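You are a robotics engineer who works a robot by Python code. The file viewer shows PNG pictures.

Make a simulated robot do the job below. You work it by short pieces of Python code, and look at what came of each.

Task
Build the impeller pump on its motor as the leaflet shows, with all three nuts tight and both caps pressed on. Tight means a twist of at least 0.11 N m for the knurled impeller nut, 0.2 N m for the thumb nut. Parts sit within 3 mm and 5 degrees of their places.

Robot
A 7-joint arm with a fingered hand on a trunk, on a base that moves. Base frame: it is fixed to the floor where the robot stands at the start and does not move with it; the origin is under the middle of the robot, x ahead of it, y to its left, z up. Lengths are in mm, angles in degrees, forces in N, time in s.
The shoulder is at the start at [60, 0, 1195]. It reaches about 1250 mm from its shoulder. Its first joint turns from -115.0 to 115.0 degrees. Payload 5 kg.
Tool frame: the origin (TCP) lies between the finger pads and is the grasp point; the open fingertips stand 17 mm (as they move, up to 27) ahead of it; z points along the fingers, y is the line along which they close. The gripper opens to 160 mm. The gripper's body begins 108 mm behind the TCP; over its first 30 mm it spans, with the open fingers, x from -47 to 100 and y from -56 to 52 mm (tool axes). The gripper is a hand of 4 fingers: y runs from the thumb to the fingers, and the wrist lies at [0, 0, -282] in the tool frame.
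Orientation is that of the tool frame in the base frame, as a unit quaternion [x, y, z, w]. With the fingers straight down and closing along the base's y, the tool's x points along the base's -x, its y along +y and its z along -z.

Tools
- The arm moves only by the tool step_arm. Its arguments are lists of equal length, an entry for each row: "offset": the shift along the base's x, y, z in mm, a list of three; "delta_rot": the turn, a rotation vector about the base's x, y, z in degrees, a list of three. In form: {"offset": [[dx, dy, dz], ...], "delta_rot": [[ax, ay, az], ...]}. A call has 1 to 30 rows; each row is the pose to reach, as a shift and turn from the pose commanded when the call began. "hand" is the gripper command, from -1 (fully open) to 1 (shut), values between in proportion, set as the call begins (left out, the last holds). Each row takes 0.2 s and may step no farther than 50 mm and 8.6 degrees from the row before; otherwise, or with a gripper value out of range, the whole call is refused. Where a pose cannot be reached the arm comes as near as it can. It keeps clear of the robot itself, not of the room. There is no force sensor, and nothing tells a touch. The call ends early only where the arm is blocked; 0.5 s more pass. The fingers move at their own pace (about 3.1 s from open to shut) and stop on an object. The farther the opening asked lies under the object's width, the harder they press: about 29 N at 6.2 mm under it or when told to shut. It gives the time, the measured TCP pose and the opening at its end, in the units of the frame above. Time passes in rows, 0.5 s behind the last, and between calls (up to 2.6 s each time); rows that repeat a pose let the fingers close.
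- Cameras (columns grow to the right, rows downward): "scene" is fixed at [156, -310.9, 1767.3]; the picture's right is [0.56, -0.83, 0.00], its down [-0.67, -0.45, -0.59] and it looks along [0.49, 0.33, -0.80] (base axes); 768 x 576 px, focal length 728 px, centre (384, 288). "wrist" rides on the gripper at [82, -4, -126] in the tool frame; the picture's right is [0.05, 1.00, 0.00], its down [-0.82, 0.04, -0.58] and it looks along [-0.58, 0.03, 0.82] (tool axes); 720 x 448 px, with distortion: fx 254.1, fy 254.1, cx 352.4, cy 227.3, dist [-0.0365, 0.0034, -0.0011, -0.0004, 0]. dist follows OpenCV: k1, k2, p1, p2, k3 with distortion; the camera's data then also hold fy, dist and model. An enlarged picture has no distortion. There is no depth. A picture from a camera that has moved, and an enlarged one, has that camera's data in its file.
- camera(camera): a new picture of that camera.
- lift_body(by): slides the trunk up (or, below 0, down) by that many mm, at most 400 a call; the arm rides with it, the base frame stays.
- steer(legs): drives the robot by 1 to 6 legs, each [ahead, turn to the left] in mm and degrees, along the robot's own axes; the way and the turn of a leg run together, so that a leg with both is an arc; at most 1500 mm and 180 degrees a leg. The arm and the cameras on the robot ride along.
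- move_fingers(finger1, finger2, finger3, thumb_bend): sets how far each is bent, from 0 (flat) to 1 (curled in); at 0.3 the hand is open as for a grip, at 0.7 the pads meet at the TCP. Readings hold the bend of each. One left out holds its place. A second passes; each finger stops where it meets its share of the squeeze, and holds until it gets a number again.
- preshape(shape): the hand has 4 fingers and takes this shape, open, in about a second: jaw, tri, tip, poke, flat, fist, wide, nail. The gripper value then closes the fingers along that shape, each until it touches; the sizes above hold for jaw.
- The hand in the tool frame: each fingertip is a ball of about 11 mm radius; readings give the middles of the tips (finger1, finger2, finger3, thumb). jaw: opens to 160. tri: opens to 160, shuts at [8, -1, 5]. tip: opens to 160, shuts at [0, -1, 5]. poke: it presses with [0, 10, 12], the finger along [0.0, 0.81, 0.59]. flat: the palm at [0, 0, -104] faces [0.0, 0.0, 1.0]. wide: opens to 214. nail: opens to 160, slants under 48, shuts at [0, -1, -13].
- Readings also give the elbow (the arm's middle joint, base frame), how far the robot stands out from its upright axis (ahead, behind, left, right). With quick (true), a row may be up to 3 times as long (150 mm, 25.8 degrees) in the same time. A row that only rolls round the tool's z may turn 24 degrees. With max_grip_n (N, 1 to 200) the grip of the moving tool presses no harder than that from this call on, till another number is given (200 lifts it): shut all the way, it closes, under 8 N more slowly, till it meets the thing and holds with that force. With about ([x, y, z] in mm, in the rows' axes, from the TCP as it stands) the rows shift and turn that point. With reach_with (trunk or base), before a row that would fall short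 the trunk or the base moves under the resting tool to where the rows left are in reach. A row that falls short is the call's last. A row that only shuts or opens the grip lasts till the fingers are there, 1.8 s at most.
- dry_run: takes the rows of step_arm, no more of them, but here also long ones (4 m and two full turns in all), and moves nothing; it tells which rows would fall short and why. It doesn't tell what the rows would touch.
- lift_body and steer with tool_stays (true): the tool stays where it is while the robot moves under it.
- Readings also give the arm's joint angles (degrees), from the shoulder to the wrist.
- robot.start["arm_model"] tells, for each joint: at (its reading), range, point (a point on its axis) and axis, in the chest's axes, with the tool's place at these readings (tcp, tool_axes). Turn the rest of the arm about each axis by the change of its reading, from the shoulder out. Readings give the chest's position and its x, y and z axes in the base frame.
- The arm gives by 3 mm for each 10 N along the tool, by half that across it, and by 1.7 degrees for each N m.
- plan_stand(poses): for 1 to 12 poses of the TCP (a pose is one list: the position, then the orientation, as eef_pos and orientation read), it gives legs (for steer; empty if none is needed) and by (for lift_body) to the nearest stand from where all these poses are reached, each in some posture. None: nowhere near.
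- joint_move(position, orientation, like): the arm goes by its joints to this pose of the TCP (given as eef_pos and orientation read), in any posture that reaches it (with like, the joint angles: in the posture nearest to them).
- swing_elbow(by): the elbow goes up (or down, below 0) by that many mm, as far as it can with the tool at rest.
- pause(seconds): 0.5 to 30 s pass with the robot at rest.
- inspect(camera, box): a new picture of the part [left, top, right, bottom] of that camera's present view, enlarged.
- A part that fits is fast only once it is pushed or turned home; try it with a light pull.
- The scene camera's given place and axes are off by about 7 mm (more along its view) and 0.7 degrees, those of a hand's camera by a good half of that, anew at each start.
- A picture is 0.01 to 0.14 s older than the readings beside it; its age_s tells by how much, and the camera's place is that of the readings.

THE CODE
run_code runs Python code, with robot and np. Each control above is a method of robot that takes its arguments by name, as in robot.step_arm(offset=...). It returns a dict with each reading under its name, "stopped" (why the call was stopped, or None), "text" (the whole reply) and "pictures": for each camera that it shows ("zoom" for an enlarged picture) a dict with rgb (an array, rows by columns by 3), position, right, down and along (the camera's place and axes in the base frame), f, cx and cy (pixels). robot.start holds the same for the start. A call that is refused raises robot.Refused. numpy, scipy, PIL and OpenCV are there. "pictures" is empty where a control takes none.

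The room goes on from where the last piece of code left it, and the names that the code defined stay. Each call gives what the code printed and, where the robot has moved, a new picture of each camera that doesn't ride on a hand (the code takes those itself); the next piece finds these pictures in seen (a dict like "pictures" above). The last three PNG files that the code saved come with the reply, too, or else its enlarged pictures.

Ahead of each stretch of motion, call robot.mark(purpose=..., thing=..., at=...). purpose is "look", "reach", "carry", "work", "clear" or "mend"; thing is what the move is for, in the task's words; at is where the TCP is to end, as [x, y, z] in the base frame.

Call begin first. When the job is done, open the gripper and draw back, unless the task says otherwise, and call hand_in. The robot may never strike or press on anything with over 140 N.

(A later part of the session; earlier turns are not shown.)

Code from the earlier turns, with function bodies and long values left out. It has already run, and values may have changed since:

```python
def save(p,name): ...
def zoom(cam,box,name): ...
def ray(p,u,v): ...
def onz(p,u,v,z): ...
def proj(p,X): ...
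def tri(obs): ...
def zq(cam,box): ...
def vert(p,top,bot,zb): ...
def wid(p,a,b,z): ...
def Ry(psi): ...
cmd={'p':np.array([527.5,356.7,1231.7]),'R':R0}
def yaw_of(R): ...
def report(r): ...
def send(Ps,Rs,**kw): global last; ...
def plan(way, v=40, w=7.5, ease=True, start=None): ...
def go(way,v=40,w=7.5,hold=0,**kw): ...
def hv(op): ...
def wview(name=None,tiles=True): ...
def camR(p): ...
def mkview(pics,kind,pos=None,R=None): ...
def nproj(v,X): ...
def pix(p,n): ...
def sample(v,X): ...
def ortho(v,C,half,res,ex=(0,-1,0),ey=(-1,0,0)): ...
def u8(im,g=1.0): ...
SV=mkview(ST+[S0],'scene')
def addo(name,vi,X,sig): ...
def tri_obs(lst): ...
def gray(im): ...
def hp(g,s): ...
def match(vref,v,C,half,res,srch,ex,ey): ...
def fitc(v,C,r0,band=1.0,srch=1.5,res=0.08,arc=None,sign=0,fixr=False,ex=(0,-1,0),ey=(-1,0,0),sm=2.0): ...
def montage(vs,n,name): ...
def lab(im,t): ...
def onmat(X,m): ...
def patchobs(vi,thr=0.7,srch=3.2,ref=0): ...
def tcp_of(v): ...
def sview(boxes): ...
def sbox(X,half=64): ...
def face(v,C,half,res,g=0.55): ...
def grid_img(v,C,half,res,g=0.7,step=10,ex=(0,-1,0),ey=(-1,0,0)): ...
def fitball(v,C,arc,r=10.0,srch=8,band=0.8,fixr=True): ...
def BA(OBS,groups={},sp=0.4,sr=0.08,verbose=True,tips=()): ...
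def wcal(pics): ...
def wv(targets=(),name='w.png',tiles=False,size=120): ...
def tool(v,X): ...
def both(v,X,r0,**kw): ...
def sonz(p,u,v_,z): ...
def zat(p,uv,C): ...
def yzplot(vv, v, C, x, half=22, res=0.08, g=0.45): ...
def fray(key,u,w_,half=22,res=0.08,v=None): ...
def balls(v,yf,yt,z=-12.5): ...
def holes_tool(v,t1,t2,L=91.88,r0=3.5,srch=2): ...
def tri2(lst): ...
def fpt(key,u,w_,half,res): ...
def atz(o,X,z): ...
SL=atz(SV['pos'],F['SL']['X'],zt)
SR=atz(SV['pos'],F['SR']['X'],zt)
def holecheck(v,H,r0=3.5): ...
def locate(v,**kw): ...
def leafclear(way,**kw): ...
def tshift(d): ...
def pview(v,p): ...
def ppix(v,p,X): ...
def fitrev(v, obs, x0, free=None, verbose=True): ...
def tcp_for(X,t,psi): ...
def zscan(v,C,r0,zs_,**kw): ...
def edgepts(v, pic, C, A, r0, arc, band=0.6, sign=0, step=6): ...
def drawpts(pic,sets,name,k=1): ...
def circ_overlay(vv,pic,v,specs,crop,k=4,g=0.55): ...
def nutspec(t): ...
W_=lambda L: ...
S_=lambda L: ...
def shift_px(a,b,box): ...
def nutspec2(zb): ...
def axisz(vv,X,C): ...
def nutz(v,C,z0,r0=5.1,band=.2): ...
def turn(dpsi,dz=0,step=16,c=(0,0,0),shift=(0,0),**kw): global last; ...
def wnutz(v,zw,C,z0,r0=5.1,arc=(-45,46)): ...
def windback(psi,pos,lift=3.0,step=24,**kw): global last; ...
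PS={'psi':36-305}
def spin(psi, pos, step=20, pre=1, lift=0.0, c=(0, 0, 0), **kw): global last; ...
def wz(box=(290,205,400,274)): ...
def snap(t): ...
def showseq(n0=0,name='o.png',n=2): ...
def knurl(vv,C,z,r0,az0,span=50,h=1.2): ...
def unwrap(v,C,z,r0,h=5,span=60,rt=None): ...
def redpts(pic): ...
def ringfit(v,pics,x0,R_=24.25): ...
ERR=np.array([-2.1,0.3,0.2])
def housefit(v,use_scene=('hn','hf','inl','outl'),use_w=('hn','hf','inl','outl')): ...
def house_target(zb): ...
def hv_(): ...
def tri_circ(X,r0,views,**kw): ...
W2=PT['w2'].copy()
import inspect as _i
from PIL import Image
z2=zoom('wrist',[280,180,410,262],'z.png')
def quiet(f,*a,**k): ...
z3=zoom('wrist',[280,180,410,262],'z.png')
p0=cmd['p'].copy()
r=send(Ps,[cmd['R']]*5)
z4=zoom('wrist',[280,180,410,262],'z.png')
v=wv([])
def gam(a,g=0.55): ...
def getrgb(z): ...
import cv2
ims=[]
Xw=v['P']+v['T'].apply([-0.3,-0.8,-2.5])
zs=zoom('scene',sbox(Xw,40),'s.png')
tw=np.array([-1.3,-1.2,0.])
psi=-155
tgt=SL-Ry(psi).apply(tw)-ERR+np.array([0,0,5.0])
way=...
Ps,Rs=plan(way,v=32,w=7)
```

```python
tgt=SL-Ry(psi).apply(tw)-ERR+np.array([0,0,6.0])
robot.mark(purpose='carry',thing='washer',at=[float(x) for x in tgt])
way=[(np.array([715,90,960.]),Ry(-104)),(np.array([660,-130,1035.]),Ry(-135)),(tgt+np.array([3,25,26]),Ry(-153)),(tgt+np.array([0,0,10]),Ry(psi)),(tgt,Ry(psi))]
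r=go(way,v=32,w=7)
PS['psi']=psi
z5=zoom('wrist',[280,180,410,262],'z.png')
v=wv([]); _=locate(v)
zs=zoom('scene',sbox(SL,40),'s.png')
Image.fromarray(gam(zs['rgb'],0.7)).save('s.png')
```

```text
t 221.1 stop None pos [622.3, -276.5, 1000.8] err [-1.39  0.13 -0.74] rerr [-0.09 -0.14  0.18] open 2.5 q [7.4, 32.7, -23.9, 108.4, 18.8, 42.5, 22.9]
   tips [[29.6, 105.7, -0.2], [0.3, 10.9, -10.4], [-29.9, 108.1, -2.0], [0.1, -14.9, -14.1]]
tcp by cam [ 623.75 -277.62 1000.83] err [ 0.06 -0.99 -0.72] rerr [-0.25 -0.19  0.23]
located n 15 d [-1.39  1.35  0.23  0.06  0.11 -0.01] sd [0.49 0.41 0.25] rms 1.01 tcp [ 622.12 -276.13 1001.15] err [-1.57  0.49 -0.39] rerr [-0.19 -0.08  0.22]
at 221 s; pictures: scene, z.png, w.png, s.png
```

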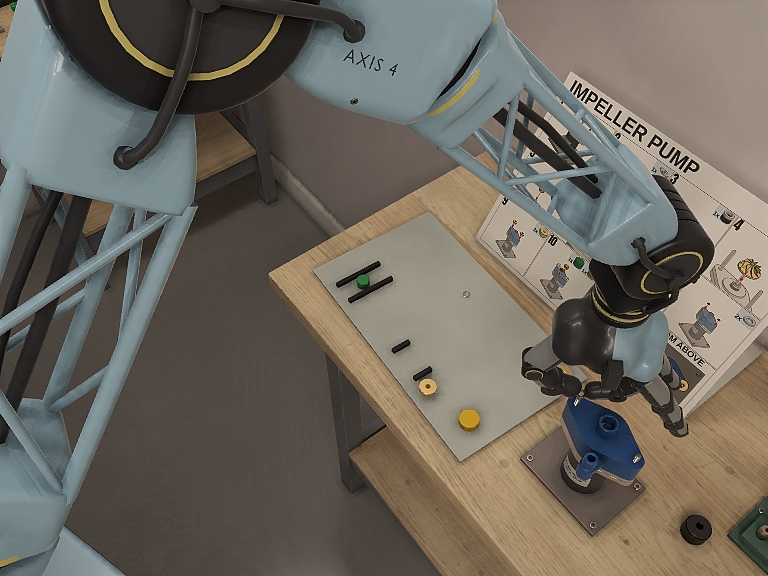

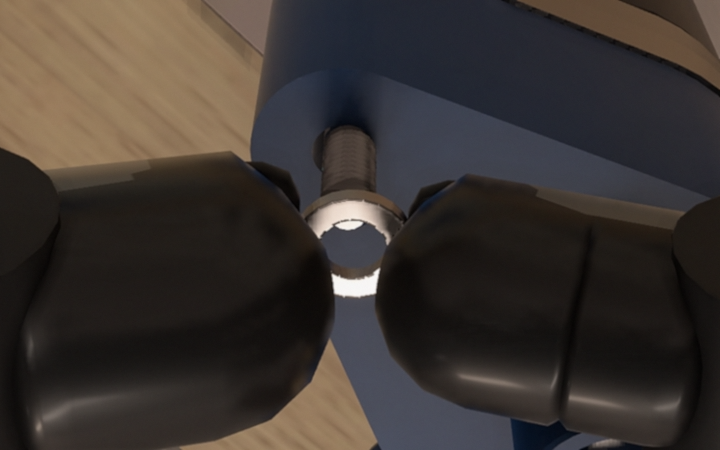

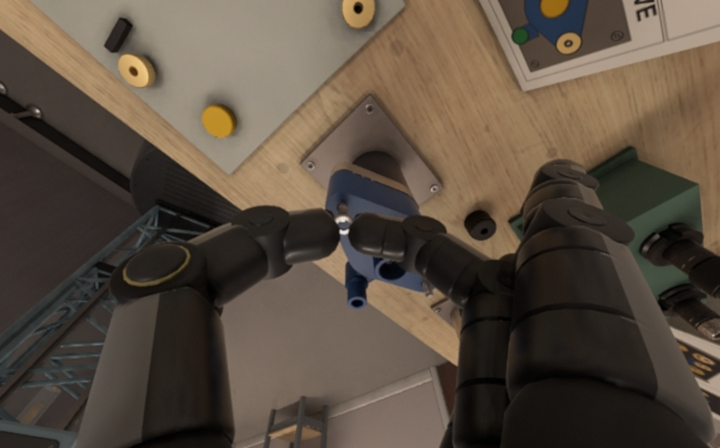

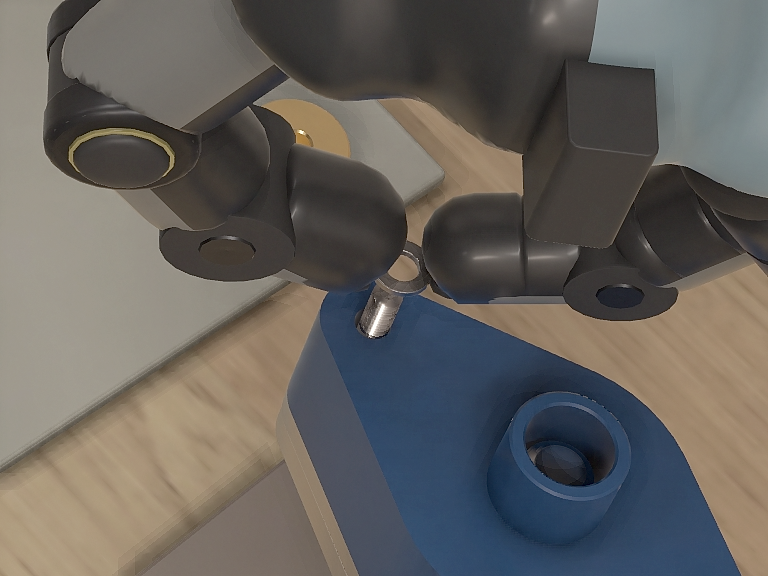

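```python
import types,dis
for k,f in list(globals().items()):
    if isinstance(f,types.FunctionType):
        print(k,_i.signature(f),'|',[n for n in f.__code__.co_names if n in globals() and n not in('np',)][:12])
print(type(SV), SV.keys() if isinstance(SV,dict) else '')
```

```text
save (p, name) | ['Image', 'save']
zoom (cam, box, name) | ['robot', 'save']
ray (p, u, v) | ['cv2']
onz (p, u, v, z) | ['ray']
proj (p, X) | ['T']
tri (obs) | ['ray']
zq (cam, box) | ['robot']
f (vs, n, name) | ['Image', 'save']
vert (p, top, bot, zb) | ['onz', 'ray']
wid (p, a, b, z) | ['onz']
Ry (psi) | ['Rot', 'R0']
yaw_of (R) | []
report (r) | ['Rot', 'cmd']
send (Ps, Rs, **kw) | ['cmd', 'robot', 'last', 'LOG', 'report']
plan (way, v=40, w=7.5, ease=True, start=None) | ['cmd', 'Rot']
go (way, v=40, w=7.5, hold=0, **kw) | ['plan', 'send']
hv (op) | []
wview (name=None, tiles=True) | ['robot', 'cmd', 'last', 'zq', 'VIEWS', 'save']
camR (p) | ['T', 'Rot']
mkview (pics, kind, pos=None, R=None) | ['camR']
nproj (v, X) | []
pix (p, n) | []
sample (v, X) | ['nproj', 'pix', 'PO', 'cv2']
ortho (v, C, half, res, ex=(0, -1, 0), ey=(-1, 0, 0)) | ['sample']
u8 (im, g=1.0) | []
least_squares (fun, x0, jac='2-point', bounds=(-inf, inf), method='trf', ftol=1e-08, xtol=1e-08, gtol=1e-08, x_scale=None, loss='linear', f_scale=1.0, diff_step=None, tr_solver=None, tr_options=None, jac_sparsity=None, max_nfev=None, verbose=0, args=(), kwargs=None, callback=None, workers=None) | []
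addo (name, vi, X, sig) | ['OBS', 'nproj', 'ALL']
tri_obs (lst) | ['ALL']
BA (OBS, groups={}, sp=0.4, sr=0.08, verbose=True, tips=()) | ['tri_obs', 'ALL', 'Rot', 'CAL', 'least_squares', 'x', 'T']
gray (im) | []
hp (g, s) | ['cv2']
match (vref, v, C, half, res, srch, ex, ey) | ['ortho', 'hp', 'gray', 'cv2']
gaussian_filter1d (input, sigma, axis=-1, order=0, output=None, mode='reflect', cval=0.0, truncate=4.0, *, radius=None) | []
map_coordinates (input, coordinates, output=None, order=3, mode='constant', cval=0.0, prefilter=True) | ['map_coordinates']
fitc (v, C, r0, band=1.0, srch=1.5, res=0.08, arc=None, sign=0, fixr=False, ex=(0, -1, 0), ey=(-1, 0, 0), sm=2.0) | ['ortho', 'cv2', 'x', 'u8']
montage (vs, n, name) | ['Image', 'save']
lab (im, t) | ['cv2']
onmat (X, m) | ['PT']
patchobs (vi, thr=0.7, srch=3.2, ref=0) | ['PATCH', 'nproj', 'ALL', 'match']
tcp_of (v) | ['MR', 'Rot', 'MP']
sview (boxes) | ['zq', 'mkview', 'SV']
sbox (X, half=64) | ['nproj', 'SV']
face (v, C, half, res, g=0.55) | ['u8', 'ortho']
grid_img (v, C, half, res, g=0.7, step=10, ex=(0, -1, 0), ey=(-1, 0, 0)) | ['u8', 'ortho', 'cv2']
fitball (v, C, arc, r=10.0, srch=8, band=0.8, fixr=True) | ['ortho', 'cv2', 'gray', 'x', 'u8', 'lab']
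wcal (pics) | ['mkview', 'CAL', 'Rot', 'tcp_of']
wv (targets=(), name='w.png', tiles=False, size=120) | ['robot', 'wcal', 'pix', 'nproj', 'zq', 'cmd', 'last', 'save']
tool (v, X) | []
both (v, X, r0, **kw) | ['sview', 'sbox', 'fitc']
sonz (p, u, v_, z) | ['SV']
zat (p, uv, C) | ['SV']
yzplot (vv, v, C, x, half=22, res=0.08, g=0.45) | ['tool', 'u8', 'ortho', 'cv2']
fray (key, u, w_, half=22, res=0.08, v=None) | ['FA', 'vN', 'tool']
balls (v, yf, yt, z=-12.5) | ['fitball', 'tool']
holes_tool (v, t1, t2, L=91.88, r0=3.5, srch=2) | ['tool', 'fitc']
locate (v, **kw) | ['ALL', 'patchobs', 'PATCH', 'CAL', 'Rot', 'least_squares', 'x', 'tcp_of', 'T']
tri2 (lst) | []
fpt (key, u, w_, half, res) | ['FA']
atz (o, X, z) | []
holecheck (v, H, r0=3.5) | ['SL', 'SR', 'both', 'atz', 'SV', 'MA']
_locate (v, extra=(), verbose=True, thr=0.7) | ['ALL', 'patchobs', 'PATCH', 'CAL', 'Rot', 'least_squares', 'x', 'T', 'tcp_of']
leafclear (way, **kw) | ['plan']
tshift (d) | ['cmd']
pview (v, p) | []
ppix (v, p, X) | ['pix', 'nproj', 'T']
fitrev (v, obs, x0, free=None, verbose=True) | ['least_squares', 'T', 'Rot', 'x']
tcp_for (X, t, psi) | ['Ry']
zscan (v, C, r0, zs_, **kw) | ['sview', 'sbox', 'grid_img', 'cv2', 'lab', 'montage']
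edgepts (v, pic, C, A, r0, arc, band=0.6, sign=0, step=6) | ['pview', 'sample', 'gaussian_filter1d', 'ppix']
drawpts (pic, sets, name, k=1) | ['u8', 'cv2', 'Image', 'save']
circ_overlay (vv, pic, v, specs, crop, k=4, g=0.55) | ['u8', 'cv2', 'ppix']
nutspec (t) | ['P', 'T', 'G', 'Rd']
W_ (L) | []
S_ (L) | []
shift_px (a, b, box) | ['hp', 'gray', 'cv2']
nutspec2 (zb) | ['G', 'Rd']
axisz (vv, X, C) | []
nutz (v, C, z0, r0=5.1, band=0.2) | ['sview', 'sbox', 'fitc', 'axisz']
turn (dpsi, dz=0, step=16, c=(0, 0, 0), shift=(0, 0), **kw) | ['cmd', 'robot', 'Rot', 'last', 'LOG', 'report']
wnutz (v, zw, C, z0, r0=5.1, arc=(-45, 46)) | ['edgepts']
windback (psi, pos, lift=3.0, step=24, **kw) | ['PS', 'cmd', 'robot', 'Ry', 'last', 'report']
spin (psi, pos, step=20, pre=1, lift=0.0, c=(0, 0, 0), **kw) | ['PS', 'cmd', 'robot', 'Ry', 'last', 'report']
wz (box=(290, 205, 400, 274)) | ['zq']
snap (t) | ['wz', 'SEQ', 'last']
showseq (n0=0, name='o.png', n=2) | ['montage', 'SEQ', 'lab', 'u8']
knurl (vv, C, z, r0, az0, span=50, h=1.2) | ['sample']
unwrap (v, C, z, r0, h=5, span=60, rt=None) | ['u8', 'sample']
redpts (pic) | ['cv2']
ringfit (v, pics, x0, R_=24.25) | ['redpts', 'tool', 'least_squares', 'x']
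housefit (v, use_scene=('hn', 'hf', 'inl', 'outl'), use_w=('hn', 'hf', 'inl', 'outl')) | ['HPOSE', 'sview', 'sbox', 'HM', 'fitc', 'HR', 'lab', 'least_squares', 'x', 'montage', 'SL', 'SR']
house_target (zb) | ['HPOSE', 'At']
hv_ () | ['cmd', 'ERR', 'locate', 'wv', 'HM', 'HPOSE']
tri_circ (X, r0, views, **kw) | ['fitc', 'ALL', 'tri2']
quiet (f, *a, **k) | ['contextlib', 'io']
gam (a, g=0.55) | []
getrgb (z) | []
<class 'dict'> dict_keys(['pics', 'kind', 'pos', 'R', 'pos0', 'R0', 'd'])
at 221 s; pictures: none, as the robot has not moved
```

```python
def circ(C,r,A=(0,0,1),n=72):
    A=np.array(A,float);A/=np.linalg.norm(A)
    e1=np.cross(A,[0,1,0.]);e1/=np.linalg.norm(e1);e2=np.cross(A,e1)
    t=np.linspace(0,2*np.pi,n,endpoint=False)
    return np.array(C)[None]+r*(np.cos(t)[:,None]*e1+np.sin(t)[:,None]*e2)
def two(v,X,hw=30,hs=20):
    # fresh zooms of both cameras round X
    u=ppix(v,v['pics'][0],np.array(X)[None])[0]
    pw=zq('wrist',[int(u[0]-hw*1.6),int(u[1]-hw),int(u[0]+hw*1.6),int(u[1]+hw)])
    sv=sview([sbox(X,48)])
    return (v,pw),(sv,sv['pics'][-1])
def ov(views,circles,X,half=16,name='o.png',g=0.6,size=760):
    outs=[]
    for vv,p in views:
        c=ppix(vv,p,np.array(X)[None])[0]
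        d=np.linalg.norm(np.array(X)-vv['pos']); s=p['f']/d
        k=size/(2*half*s)
        M=np.array([[k,0,size/2-k*c[0]],[0,k,size/2-k*c[1]]])
        im=cv2.warpAffine(gam(p['rgb'],g),M,(size,size),flags=cv2.INTER_CUBIC)
        for cc in circles:
            pts,col=cc
            q=ppix(vv,p,pts)
            for a in q:
                b=M@np.r_[a,1]
                cv2.circle(im,(int(b[0]*8),int(b[1]*8)),10,col,-1,cv2.LINE_AA,3)
        outs.append(im)
    Image.fromarray(np.hstack(outs)).save(name)
RED,GRN,YEL,CY=(255,0,0),(0,255,0),(255,255,0),(0,255,255)
Xw=v['P']+v['T'].apply([-1.3,-1.2,-2.0])
VW=two(v,Xw)
def wsh(X): return [(circ(X,6.1),GRN),(circ(X,3.35,n=36),GRN),(circ(X-[0,0,1.8],3.35,n=24),YEL)]
def stud(S): return [(circ(S,2,n=24),RED),(circ(S-[0,0,1],3,n=24),RED),(circ([S[0],S[1],982.8],3,n=24),CY)]
ov(VW,wsh(Xw)+stud(SL),Xw-[0,0,8])
print(Xw,tool(v,SL))
```

```text
[ 620.43 -275.59 1003.15] [-1.86 -1.27  5.4 ]
at 221 s; pictures: o.png
```

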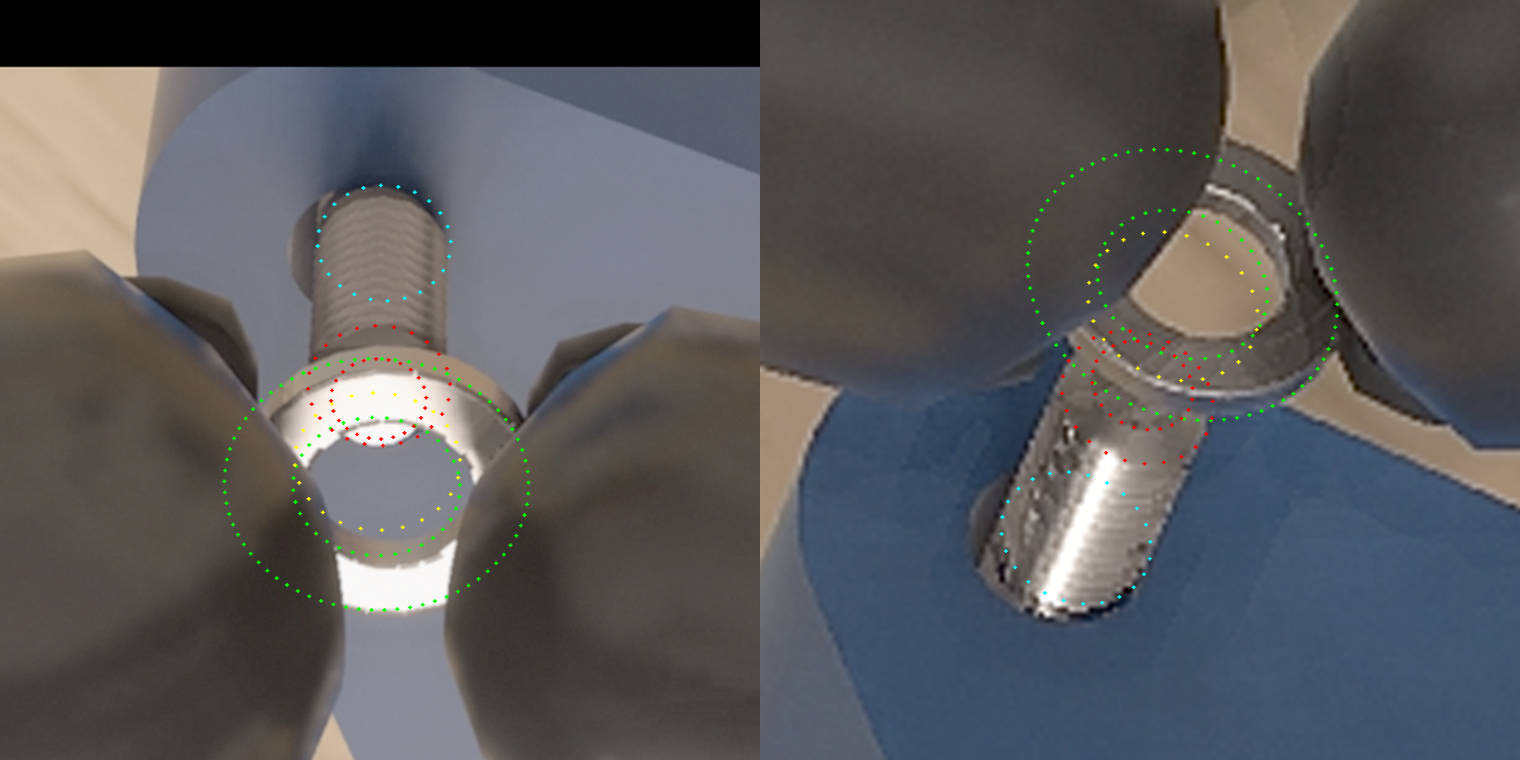

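```python
def solve_shift(views,X,shifts,half=16,size=760):
    A=[];b=[]
    for (vv,p),sh in zip(views,shifts):
        d=np.linalg.norm(np.array(X)-vv['pos']); s=p['f']/d; k=size/(2*half*s)
        c=ppix(vv,p,np.array(X)[None])[0]
        J=np.array([(ppix(vv,p,(np.array(X)+e)[None])[0]-c)*k for e in np.eye(3)]).T
        A.append(J);b+=list(sh)
    A=np.vstack(A);b=np.array(b,float)
    x=np.linalg.lstsq(A,b,rcond=None)[0]
    return x,(A@x-b)
d,res=solve_shift(VW,Xw,[(10,7),(16,-23)])
print(d,res)
Xw2=Xw+d
print(Xw2,tool(v,Xw2))
ov(VW,wsh(Xw2)+stud(SL),Xw-[0,0,8])
```

```text
[ 0.6  -0.17  1.17] [-0.38 -0.09  0.36  0.07]
[ 621.02 -275.77 1004.32] [-0.83 -0.78 -3.17]
at 221 s; pictures: o.png
```

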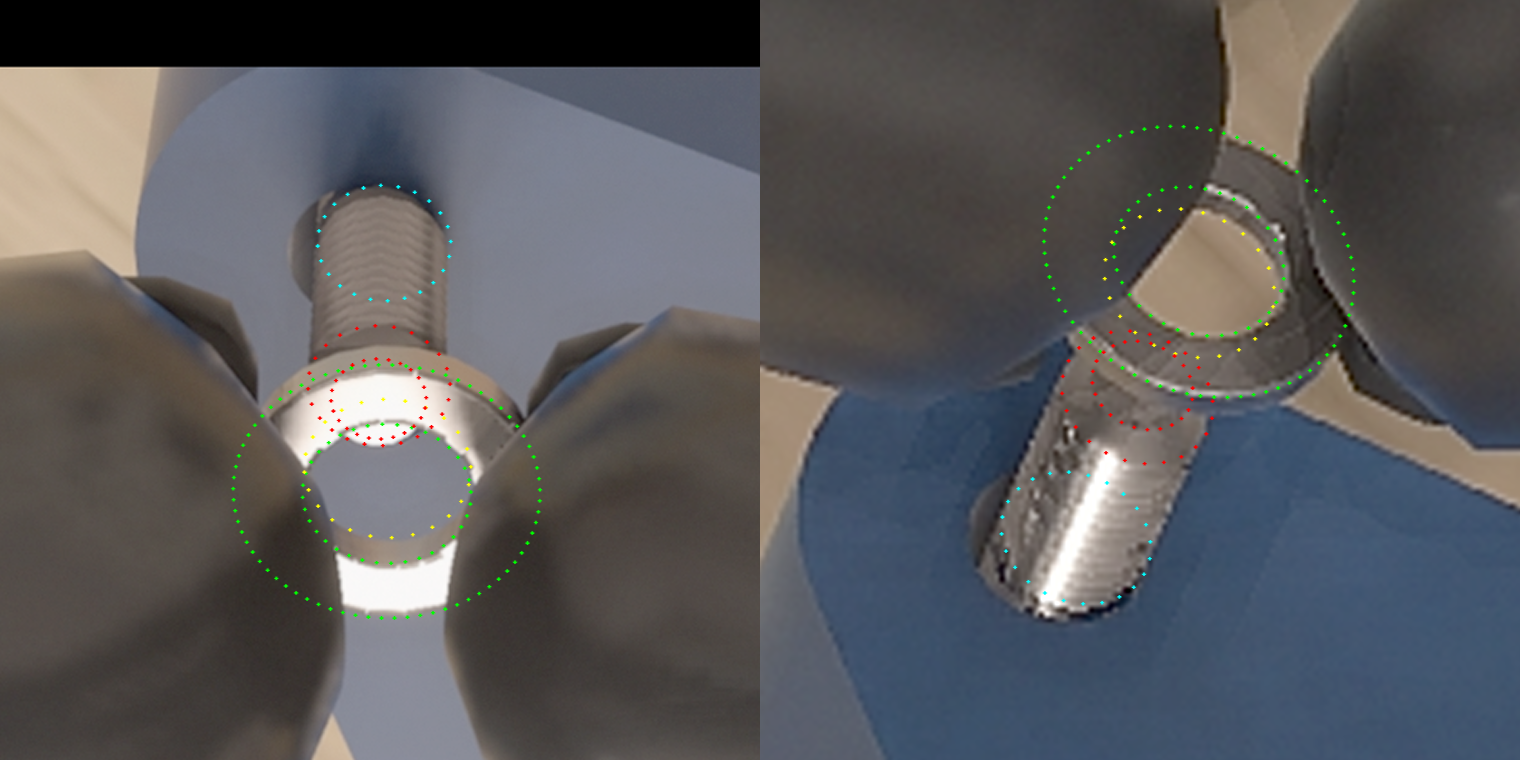

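```python
tW=tool(v,Xw2)
r=go([(cmd['p']+np.array([-1.1,0,-5.5]),None)],v=3)
v=wv([]); _=locate(v)
Xw=v['P']+v['T'].apply(tW)
VW=two(v,Xw)
ov(VW,wsh(Xw)+stud(SL),Xw-[0,0,5])
print(Xw,Xw-SL)
```

```text
t 221.8 stop None pos [622.4, -276.5, 996.0] err [-0.19  0.13 -0.04] rerr [-0.17 -0.27  0.18] open 2.5 q [7.6, 33.0, -23.8, 108.6, 19.0, 41.9, 22.7]
   tips [[29.6, 105.7, -0.2], [0.3, 10.9, -10.4], [-29.9, 108.1, -2.0], [0.1, -14.9, -14.1]]
tcp by cam [ 623.18 -276.09  996.23] err [0.59 0.54 0.19] rerr [-0.3  -0.21  0.2 ]
located n 13 d [-1.72 -0.3   0.13 -0.01  0.13  0.01] sd [0.49 0.41 0.26] rms 1.02 tcp [ 621.18 -276.43  996.53] err [-1.41  0.2   0.48] rerr [-0.31 -0.09  0.21]
[ 620.09 -276.05  999.69] [ 0.19 -0.27  3.95]
at 222 s; pictures: scene, w.png, o.png
```

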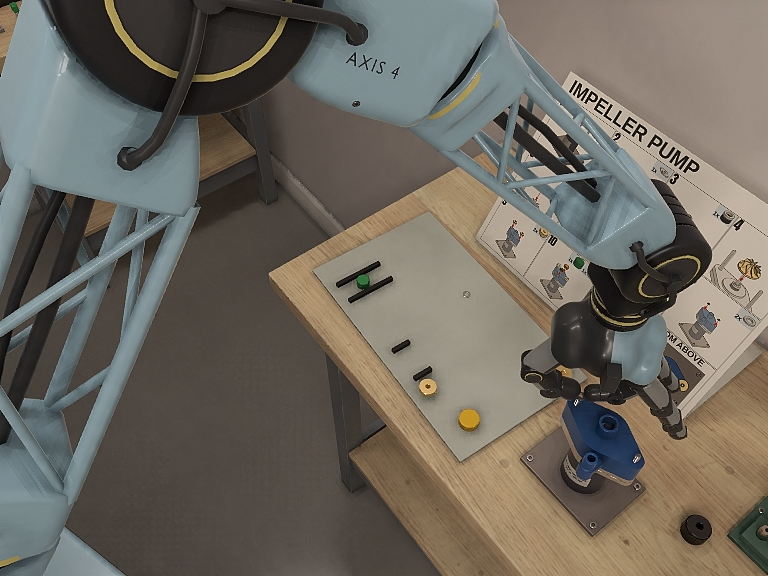

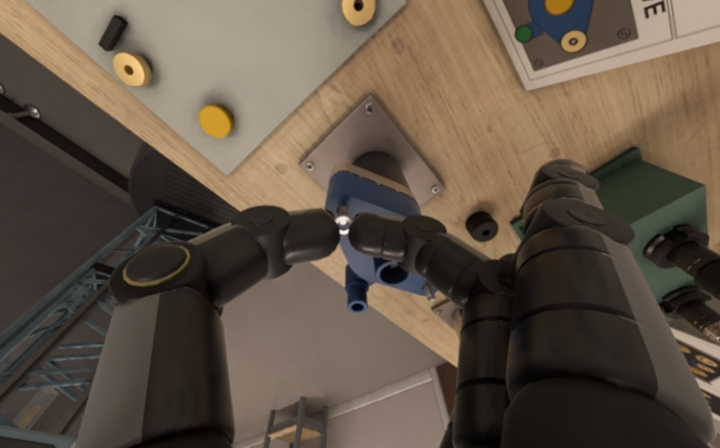

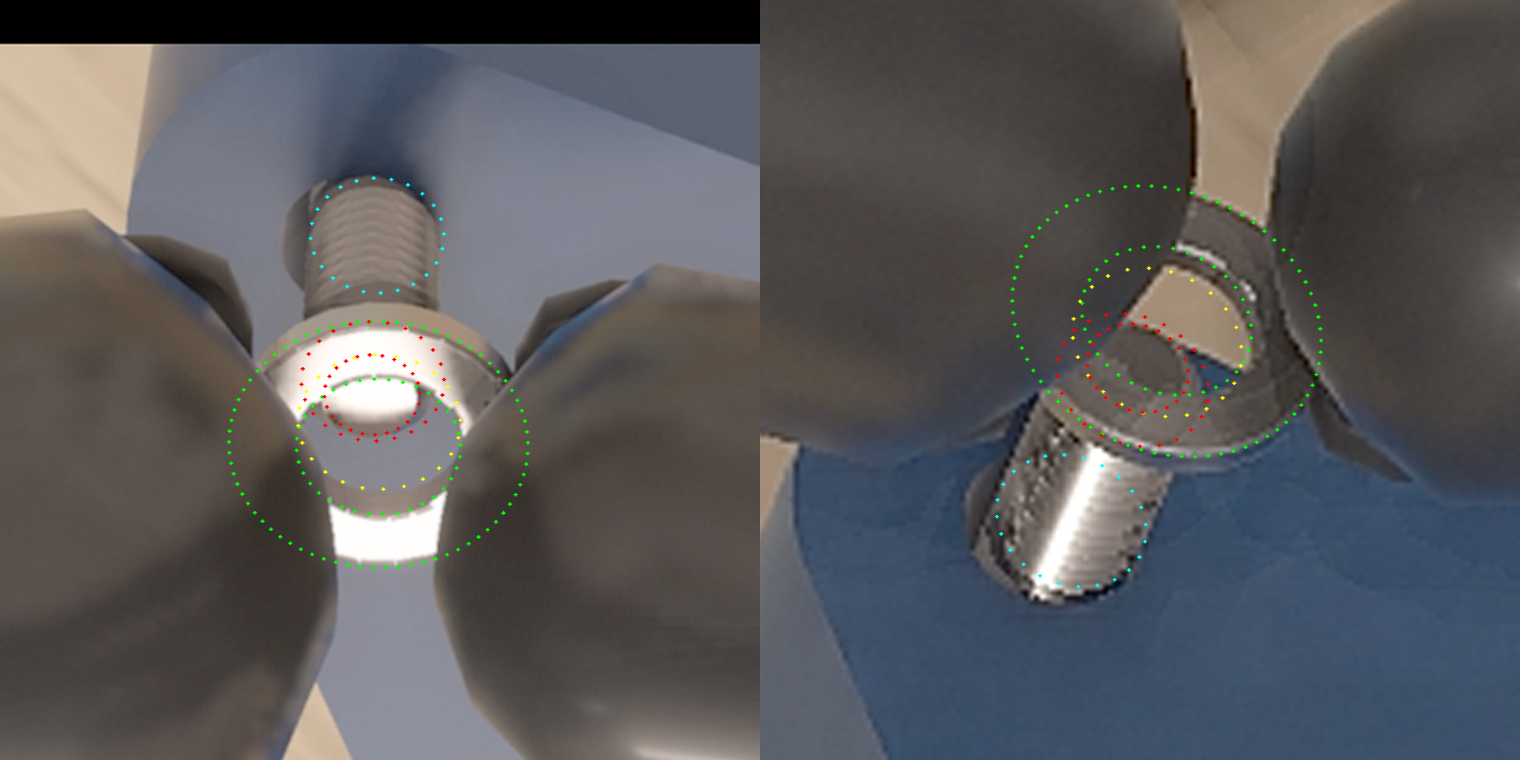

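```python
r=go([(cmd['p']+np.array([-0.15,0.25,-6.0]),None)],v=2)
v=wv([]); _=locate(v)
Xw=v['P']+v['T'].apply(tW)
VW=two(v,Xw)
ov(VW,wsh(Xw)+stud(SL),Xw-[0,0,3])
print(Xw,Xw-SL)
```

```text
t 223.2 stop None pos [622.9, -277.8, 989.7] err [ 0.46 -1.42 -0.34] rerr [-0.2  -0.16  0.18] open 2.5 q [7.8, 33.5, -23.5, 108.7, 19.2, 41.3, 22.5]
   tips [[29.6, 105.7, -0.2], [0.3, 10.9, -10.4], [-29.9, 108.1, -2.0], [0.1, -14.9, -14.1]]
tcp by cam [ 622.2  -276.86  990.16] err [-0.24 -0.48  0.11] rerr [-0.34 -0.14  0.18]
located n 12 d [-0.69  0.51 -0.18  0.03  0.06  0.02] sd [0.48 0.41 0.28] rms 1.05 tcp [ 621.4  -276.31  990.03] err [-1.04  0.06 -0.02] rerr [-0.31 -0.08  0.2 ]
[ 620.3  -275.94  993.19] [ 0.4  -0.16 -2.55]
at 223 s; pictures: scene, w.png, o.png
```

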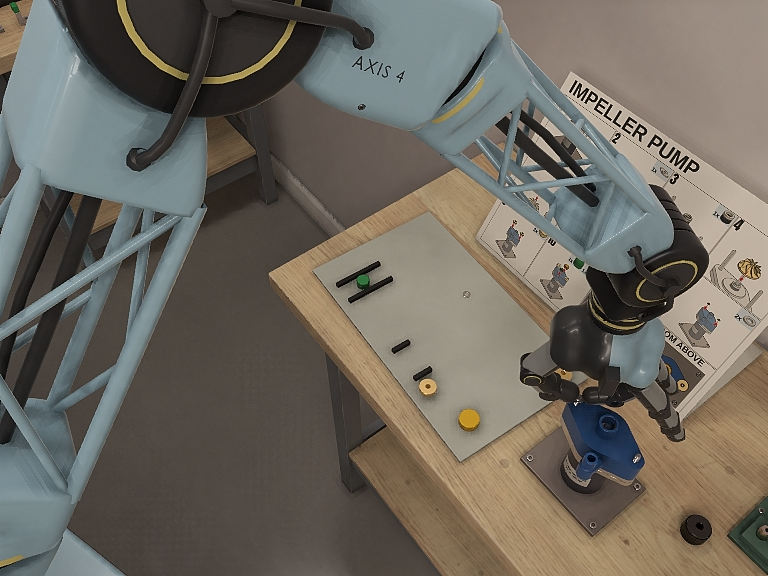

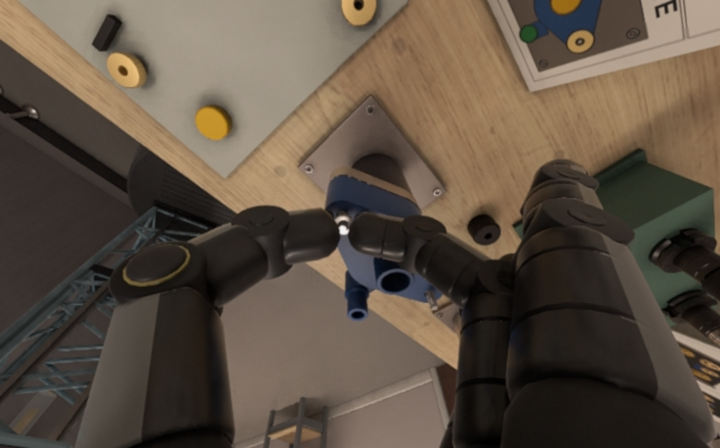

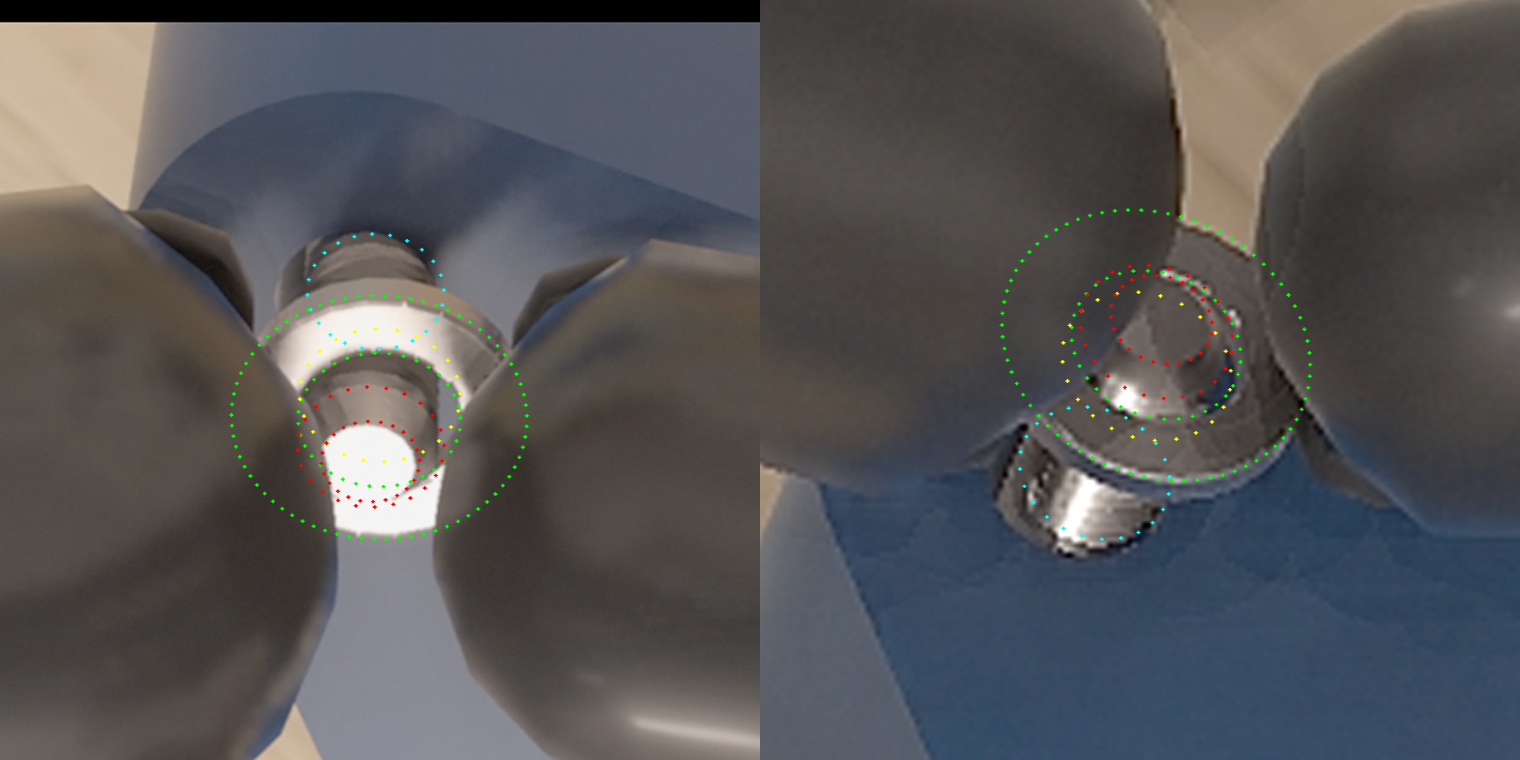

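```python
psi=-199
tgt=np.array([W2[0],W2[1],864.])-Ry(psi).apply([0,-0.6,0])-np.array([-1.4,0,0])
p0=cmd['p'].copy()
way=[(p0+[0,0,14],None),(p0+[8,14,32],Ry(-158)),(np.array([715,-135,1010.]),Ry(-185)),(tgt+[-6,-8,50],Ry(psi)),(tgt+[0,0,14],Ry(psi)),(tgt,Ry(psi))]
print(W2,tgt,leafclear(way))
Ps,Rs=plan(way,v=38,w=7)
print(np.round(Ps))
```

```text
[773.13 -49.23 858.8 ] [774.33 -49.8  864.  ] 23.8
[[ 622. -276. 1003.]
 [ 632. -260. 1022.]
 [ 652. -230. 1019.]
 [ 673. -199. 1016.]
 [ 693. -168. 1013.]
 [ 713. -137. 1010.]
 [ 729. -115.  986.]
 [ 743.  -94.  959.]
 [ 758.  -73.  933.]
 [ 770.  -56.  904.]
 [ 774.  -50.  877.]
 [ 774.  -50.  864.]]
at 223 s; pictures: none, as the robot has not moved
```

```python
robot.mark(purpose='clear',thing='washer',at=[float(x) for x in p0+[0,0,14]])
r=send([p0,p0],[cmd['R']]*2,hand=hv(12.5))
VW=two(v,Xw)
Xs=np.array([SL[0],SL[1],984.6])
ov(VW,wsh(Xs)+stud(SL),Xw-[0,0,3])
print(r['opening'])
```

```text
t 224.5 stop None pos [622.9, -277.7, 990.0] err [ 0.46 -1.32 -0.04] rerr [-0.17 -0.27  0.18] open 11.3 q [7.8, 33.5, -23.5, 108.7, 19.2, 41.3, 22.5]
   tips [[29.2, 122.7, -13.0], [-0.2, 16.4, -10.9], [-29.4, 122.2, -12.2], [0.4, -19.3, -13.9]]
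11.3
at 225 s; pictures: scene, o.png
```

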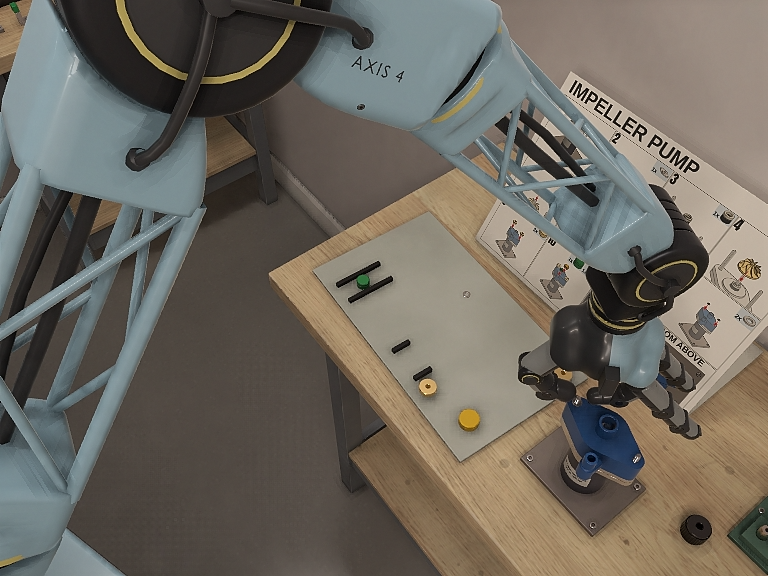

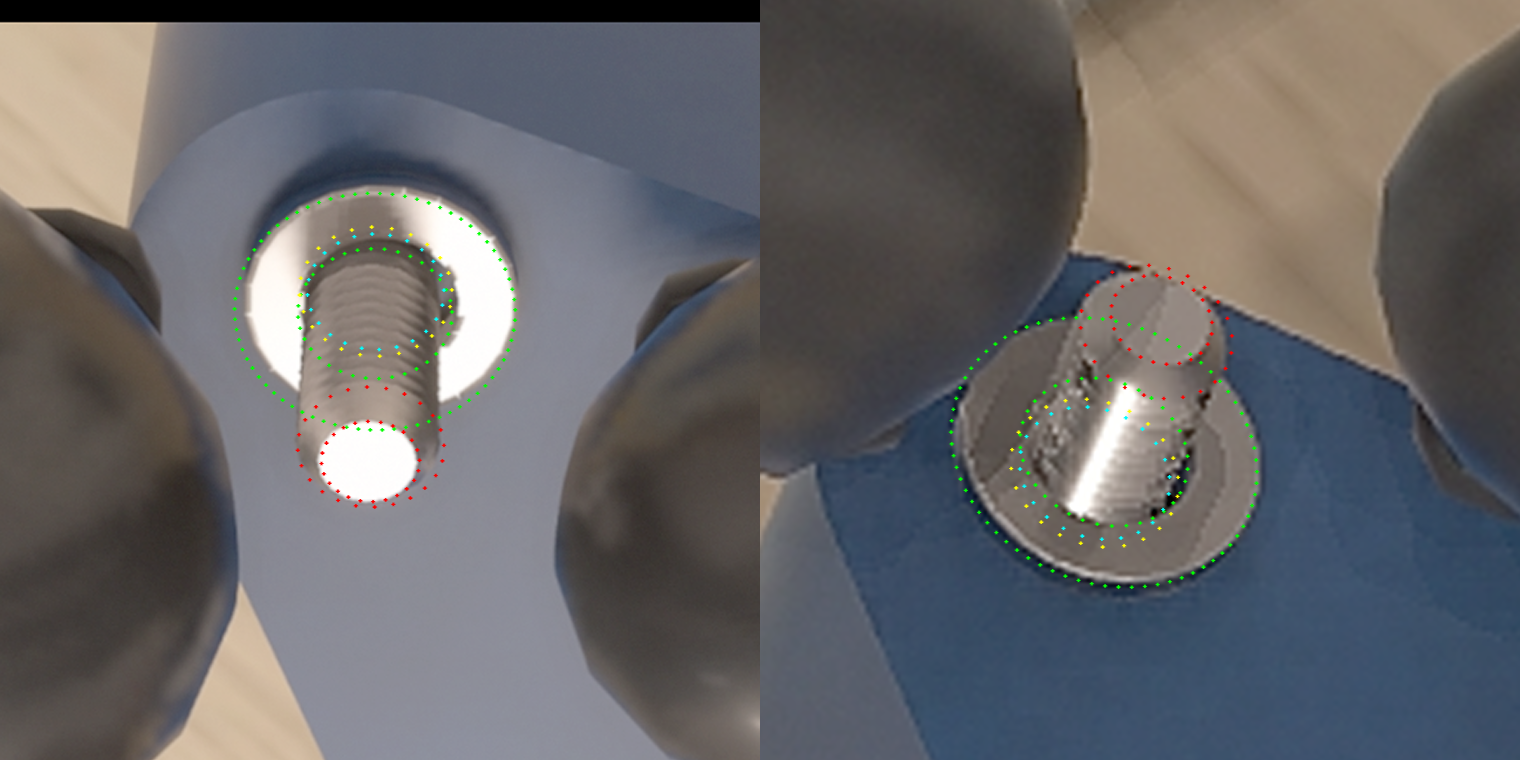

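```python
robot.mark(purpose='reach',thing='washer',at=[float(x) for x in tgt])
r=go(way,v=36,w=7)
PS['psi']=psi
v=wv([]); _=locate(v)
Xw=np.array([W2[0],W2[1],858.9])
VW=two(v,Xw)
ov(VW,wsh(Xw),Xw)
print(tool(v,Xw))
```

```text
t 227.6 stop None pos [774.9, -50.5, 862.9] err [ 0.57 -0.7  -1.1 ] rerr [ 0.26  0.19 -0.  ] open 11.3 q [-14.5, 52.8, -26.9, 93.9, 33.1, 41.7, 80.5]
   tips [[29.2, 122.7, -13.0], [-0.2, 16.4, -10.9], [-29.9, 122.1, -12.6], [0.4, -19.3, -13.9]]
tcp by cam [774.37 -50.35 862.15] err [ 0.04 -0.55 -1.85] rerr [0.09 0.08 0.04]
located n 4 d [-0.22  1.03  1.02  0.04  0.05 -0.04] sd [0.26 0.28 0.24] rms 1.32 tcp [774.06 -49.18 863.25] err [-0.28  0.62 -0.75] rerr [ 0.13  0.13 -0.  ]
[-0.85  0.36  4.35]
at 228 s; pictures: scene, w.png, o.png
```

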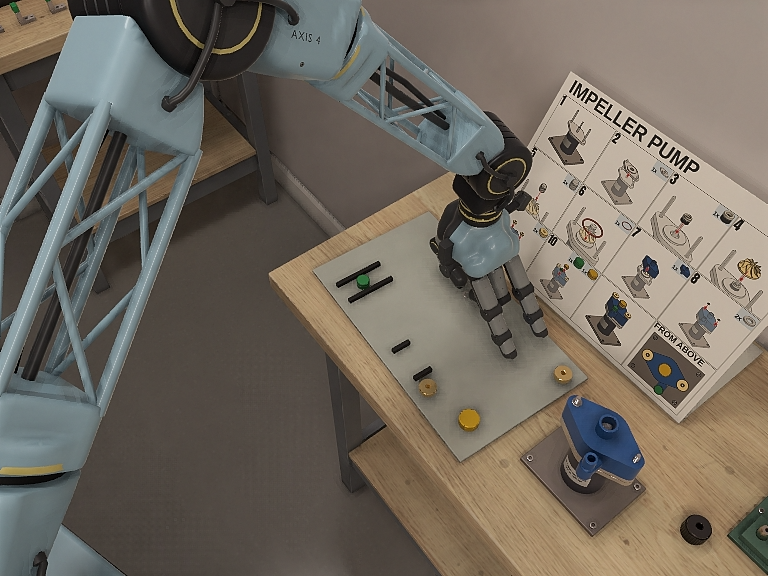

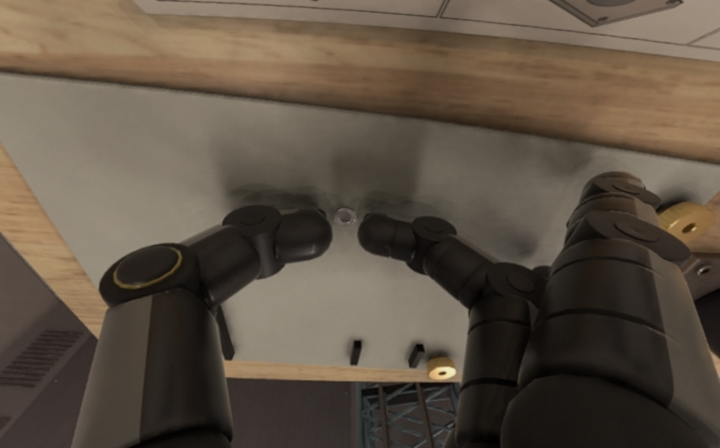

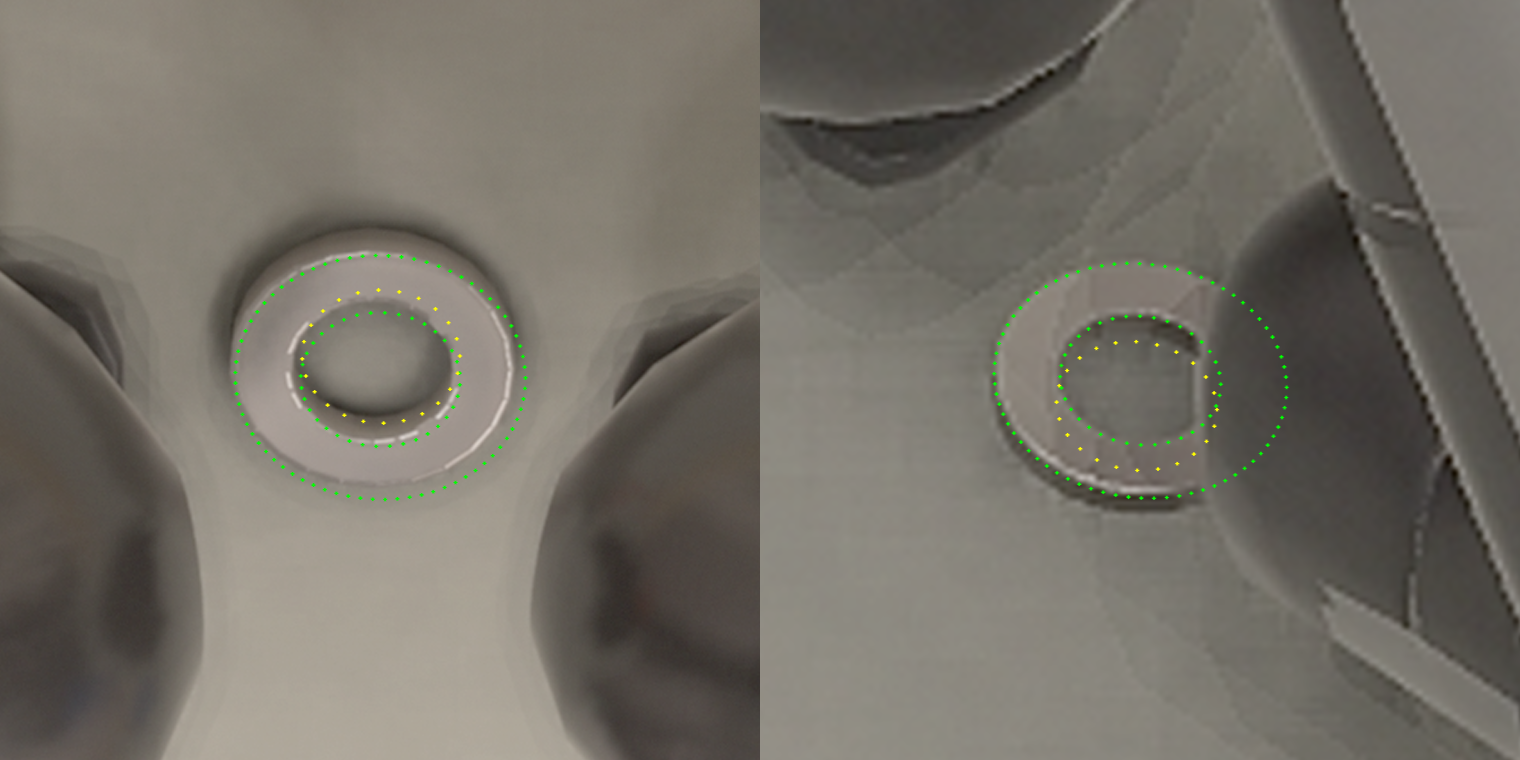

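```python
d,res=solve_shift(VW,Xw,[(-8,-9),(0,-4)])
t=tool(v,Xw+d); print(d,res,t)
mv=np.array([t[0]+0.3,t[1]+0.6,t[2]+3.9])
print(mv)
r=go([(cmd['p']+tshift(mv),None)],v=4)
v=wv([]); _=locate(v)
VW=two(v,Xw)
ov(VW,wsh(Xw+d),Xw)
print(tool(v,Xw+d))
```

```text
[ 0.37  0.21 -0.27] [ 0.7  -0.31 -0.64 -0.4 ] [-0.57  0.04  4.62]
[-0.27  0.64  8.52]
t 228.7 stop None pos [774.6, -50.5, 855.4] err [ 0.73 -0.19 -0.08] rerr [ 0.26  0.19 -0.  ] open 11.2 q [-14.3, 53.3, -26.5, 93.9, 33.3, 41.0, 80.3]
   tips [[29.2, 122.7, -13.0], [-0.2, 16.4, -10.9], [-29.9, 122.1, -12.6], [0.4, -19.3, -13.9]]
tcp by cam [772.86 -48.94 855.23] err [-1.    1.37 -0.25] rerr [0.13 0.13 0.02]
located n 4 d [ 0.41 -0.74  0.82 -0.02 -0.01 -0.07] sd [0.25 0.27 0.24] rms 0.68 tcp [773.33 -49.62 856.02] err [-0.54  0.69  0.54] rerr [ 0.11  0.12 -0.04]
[-0.05 -0.63 -2.61]
at 229 s; pictures: scene, w.png, o.png
```

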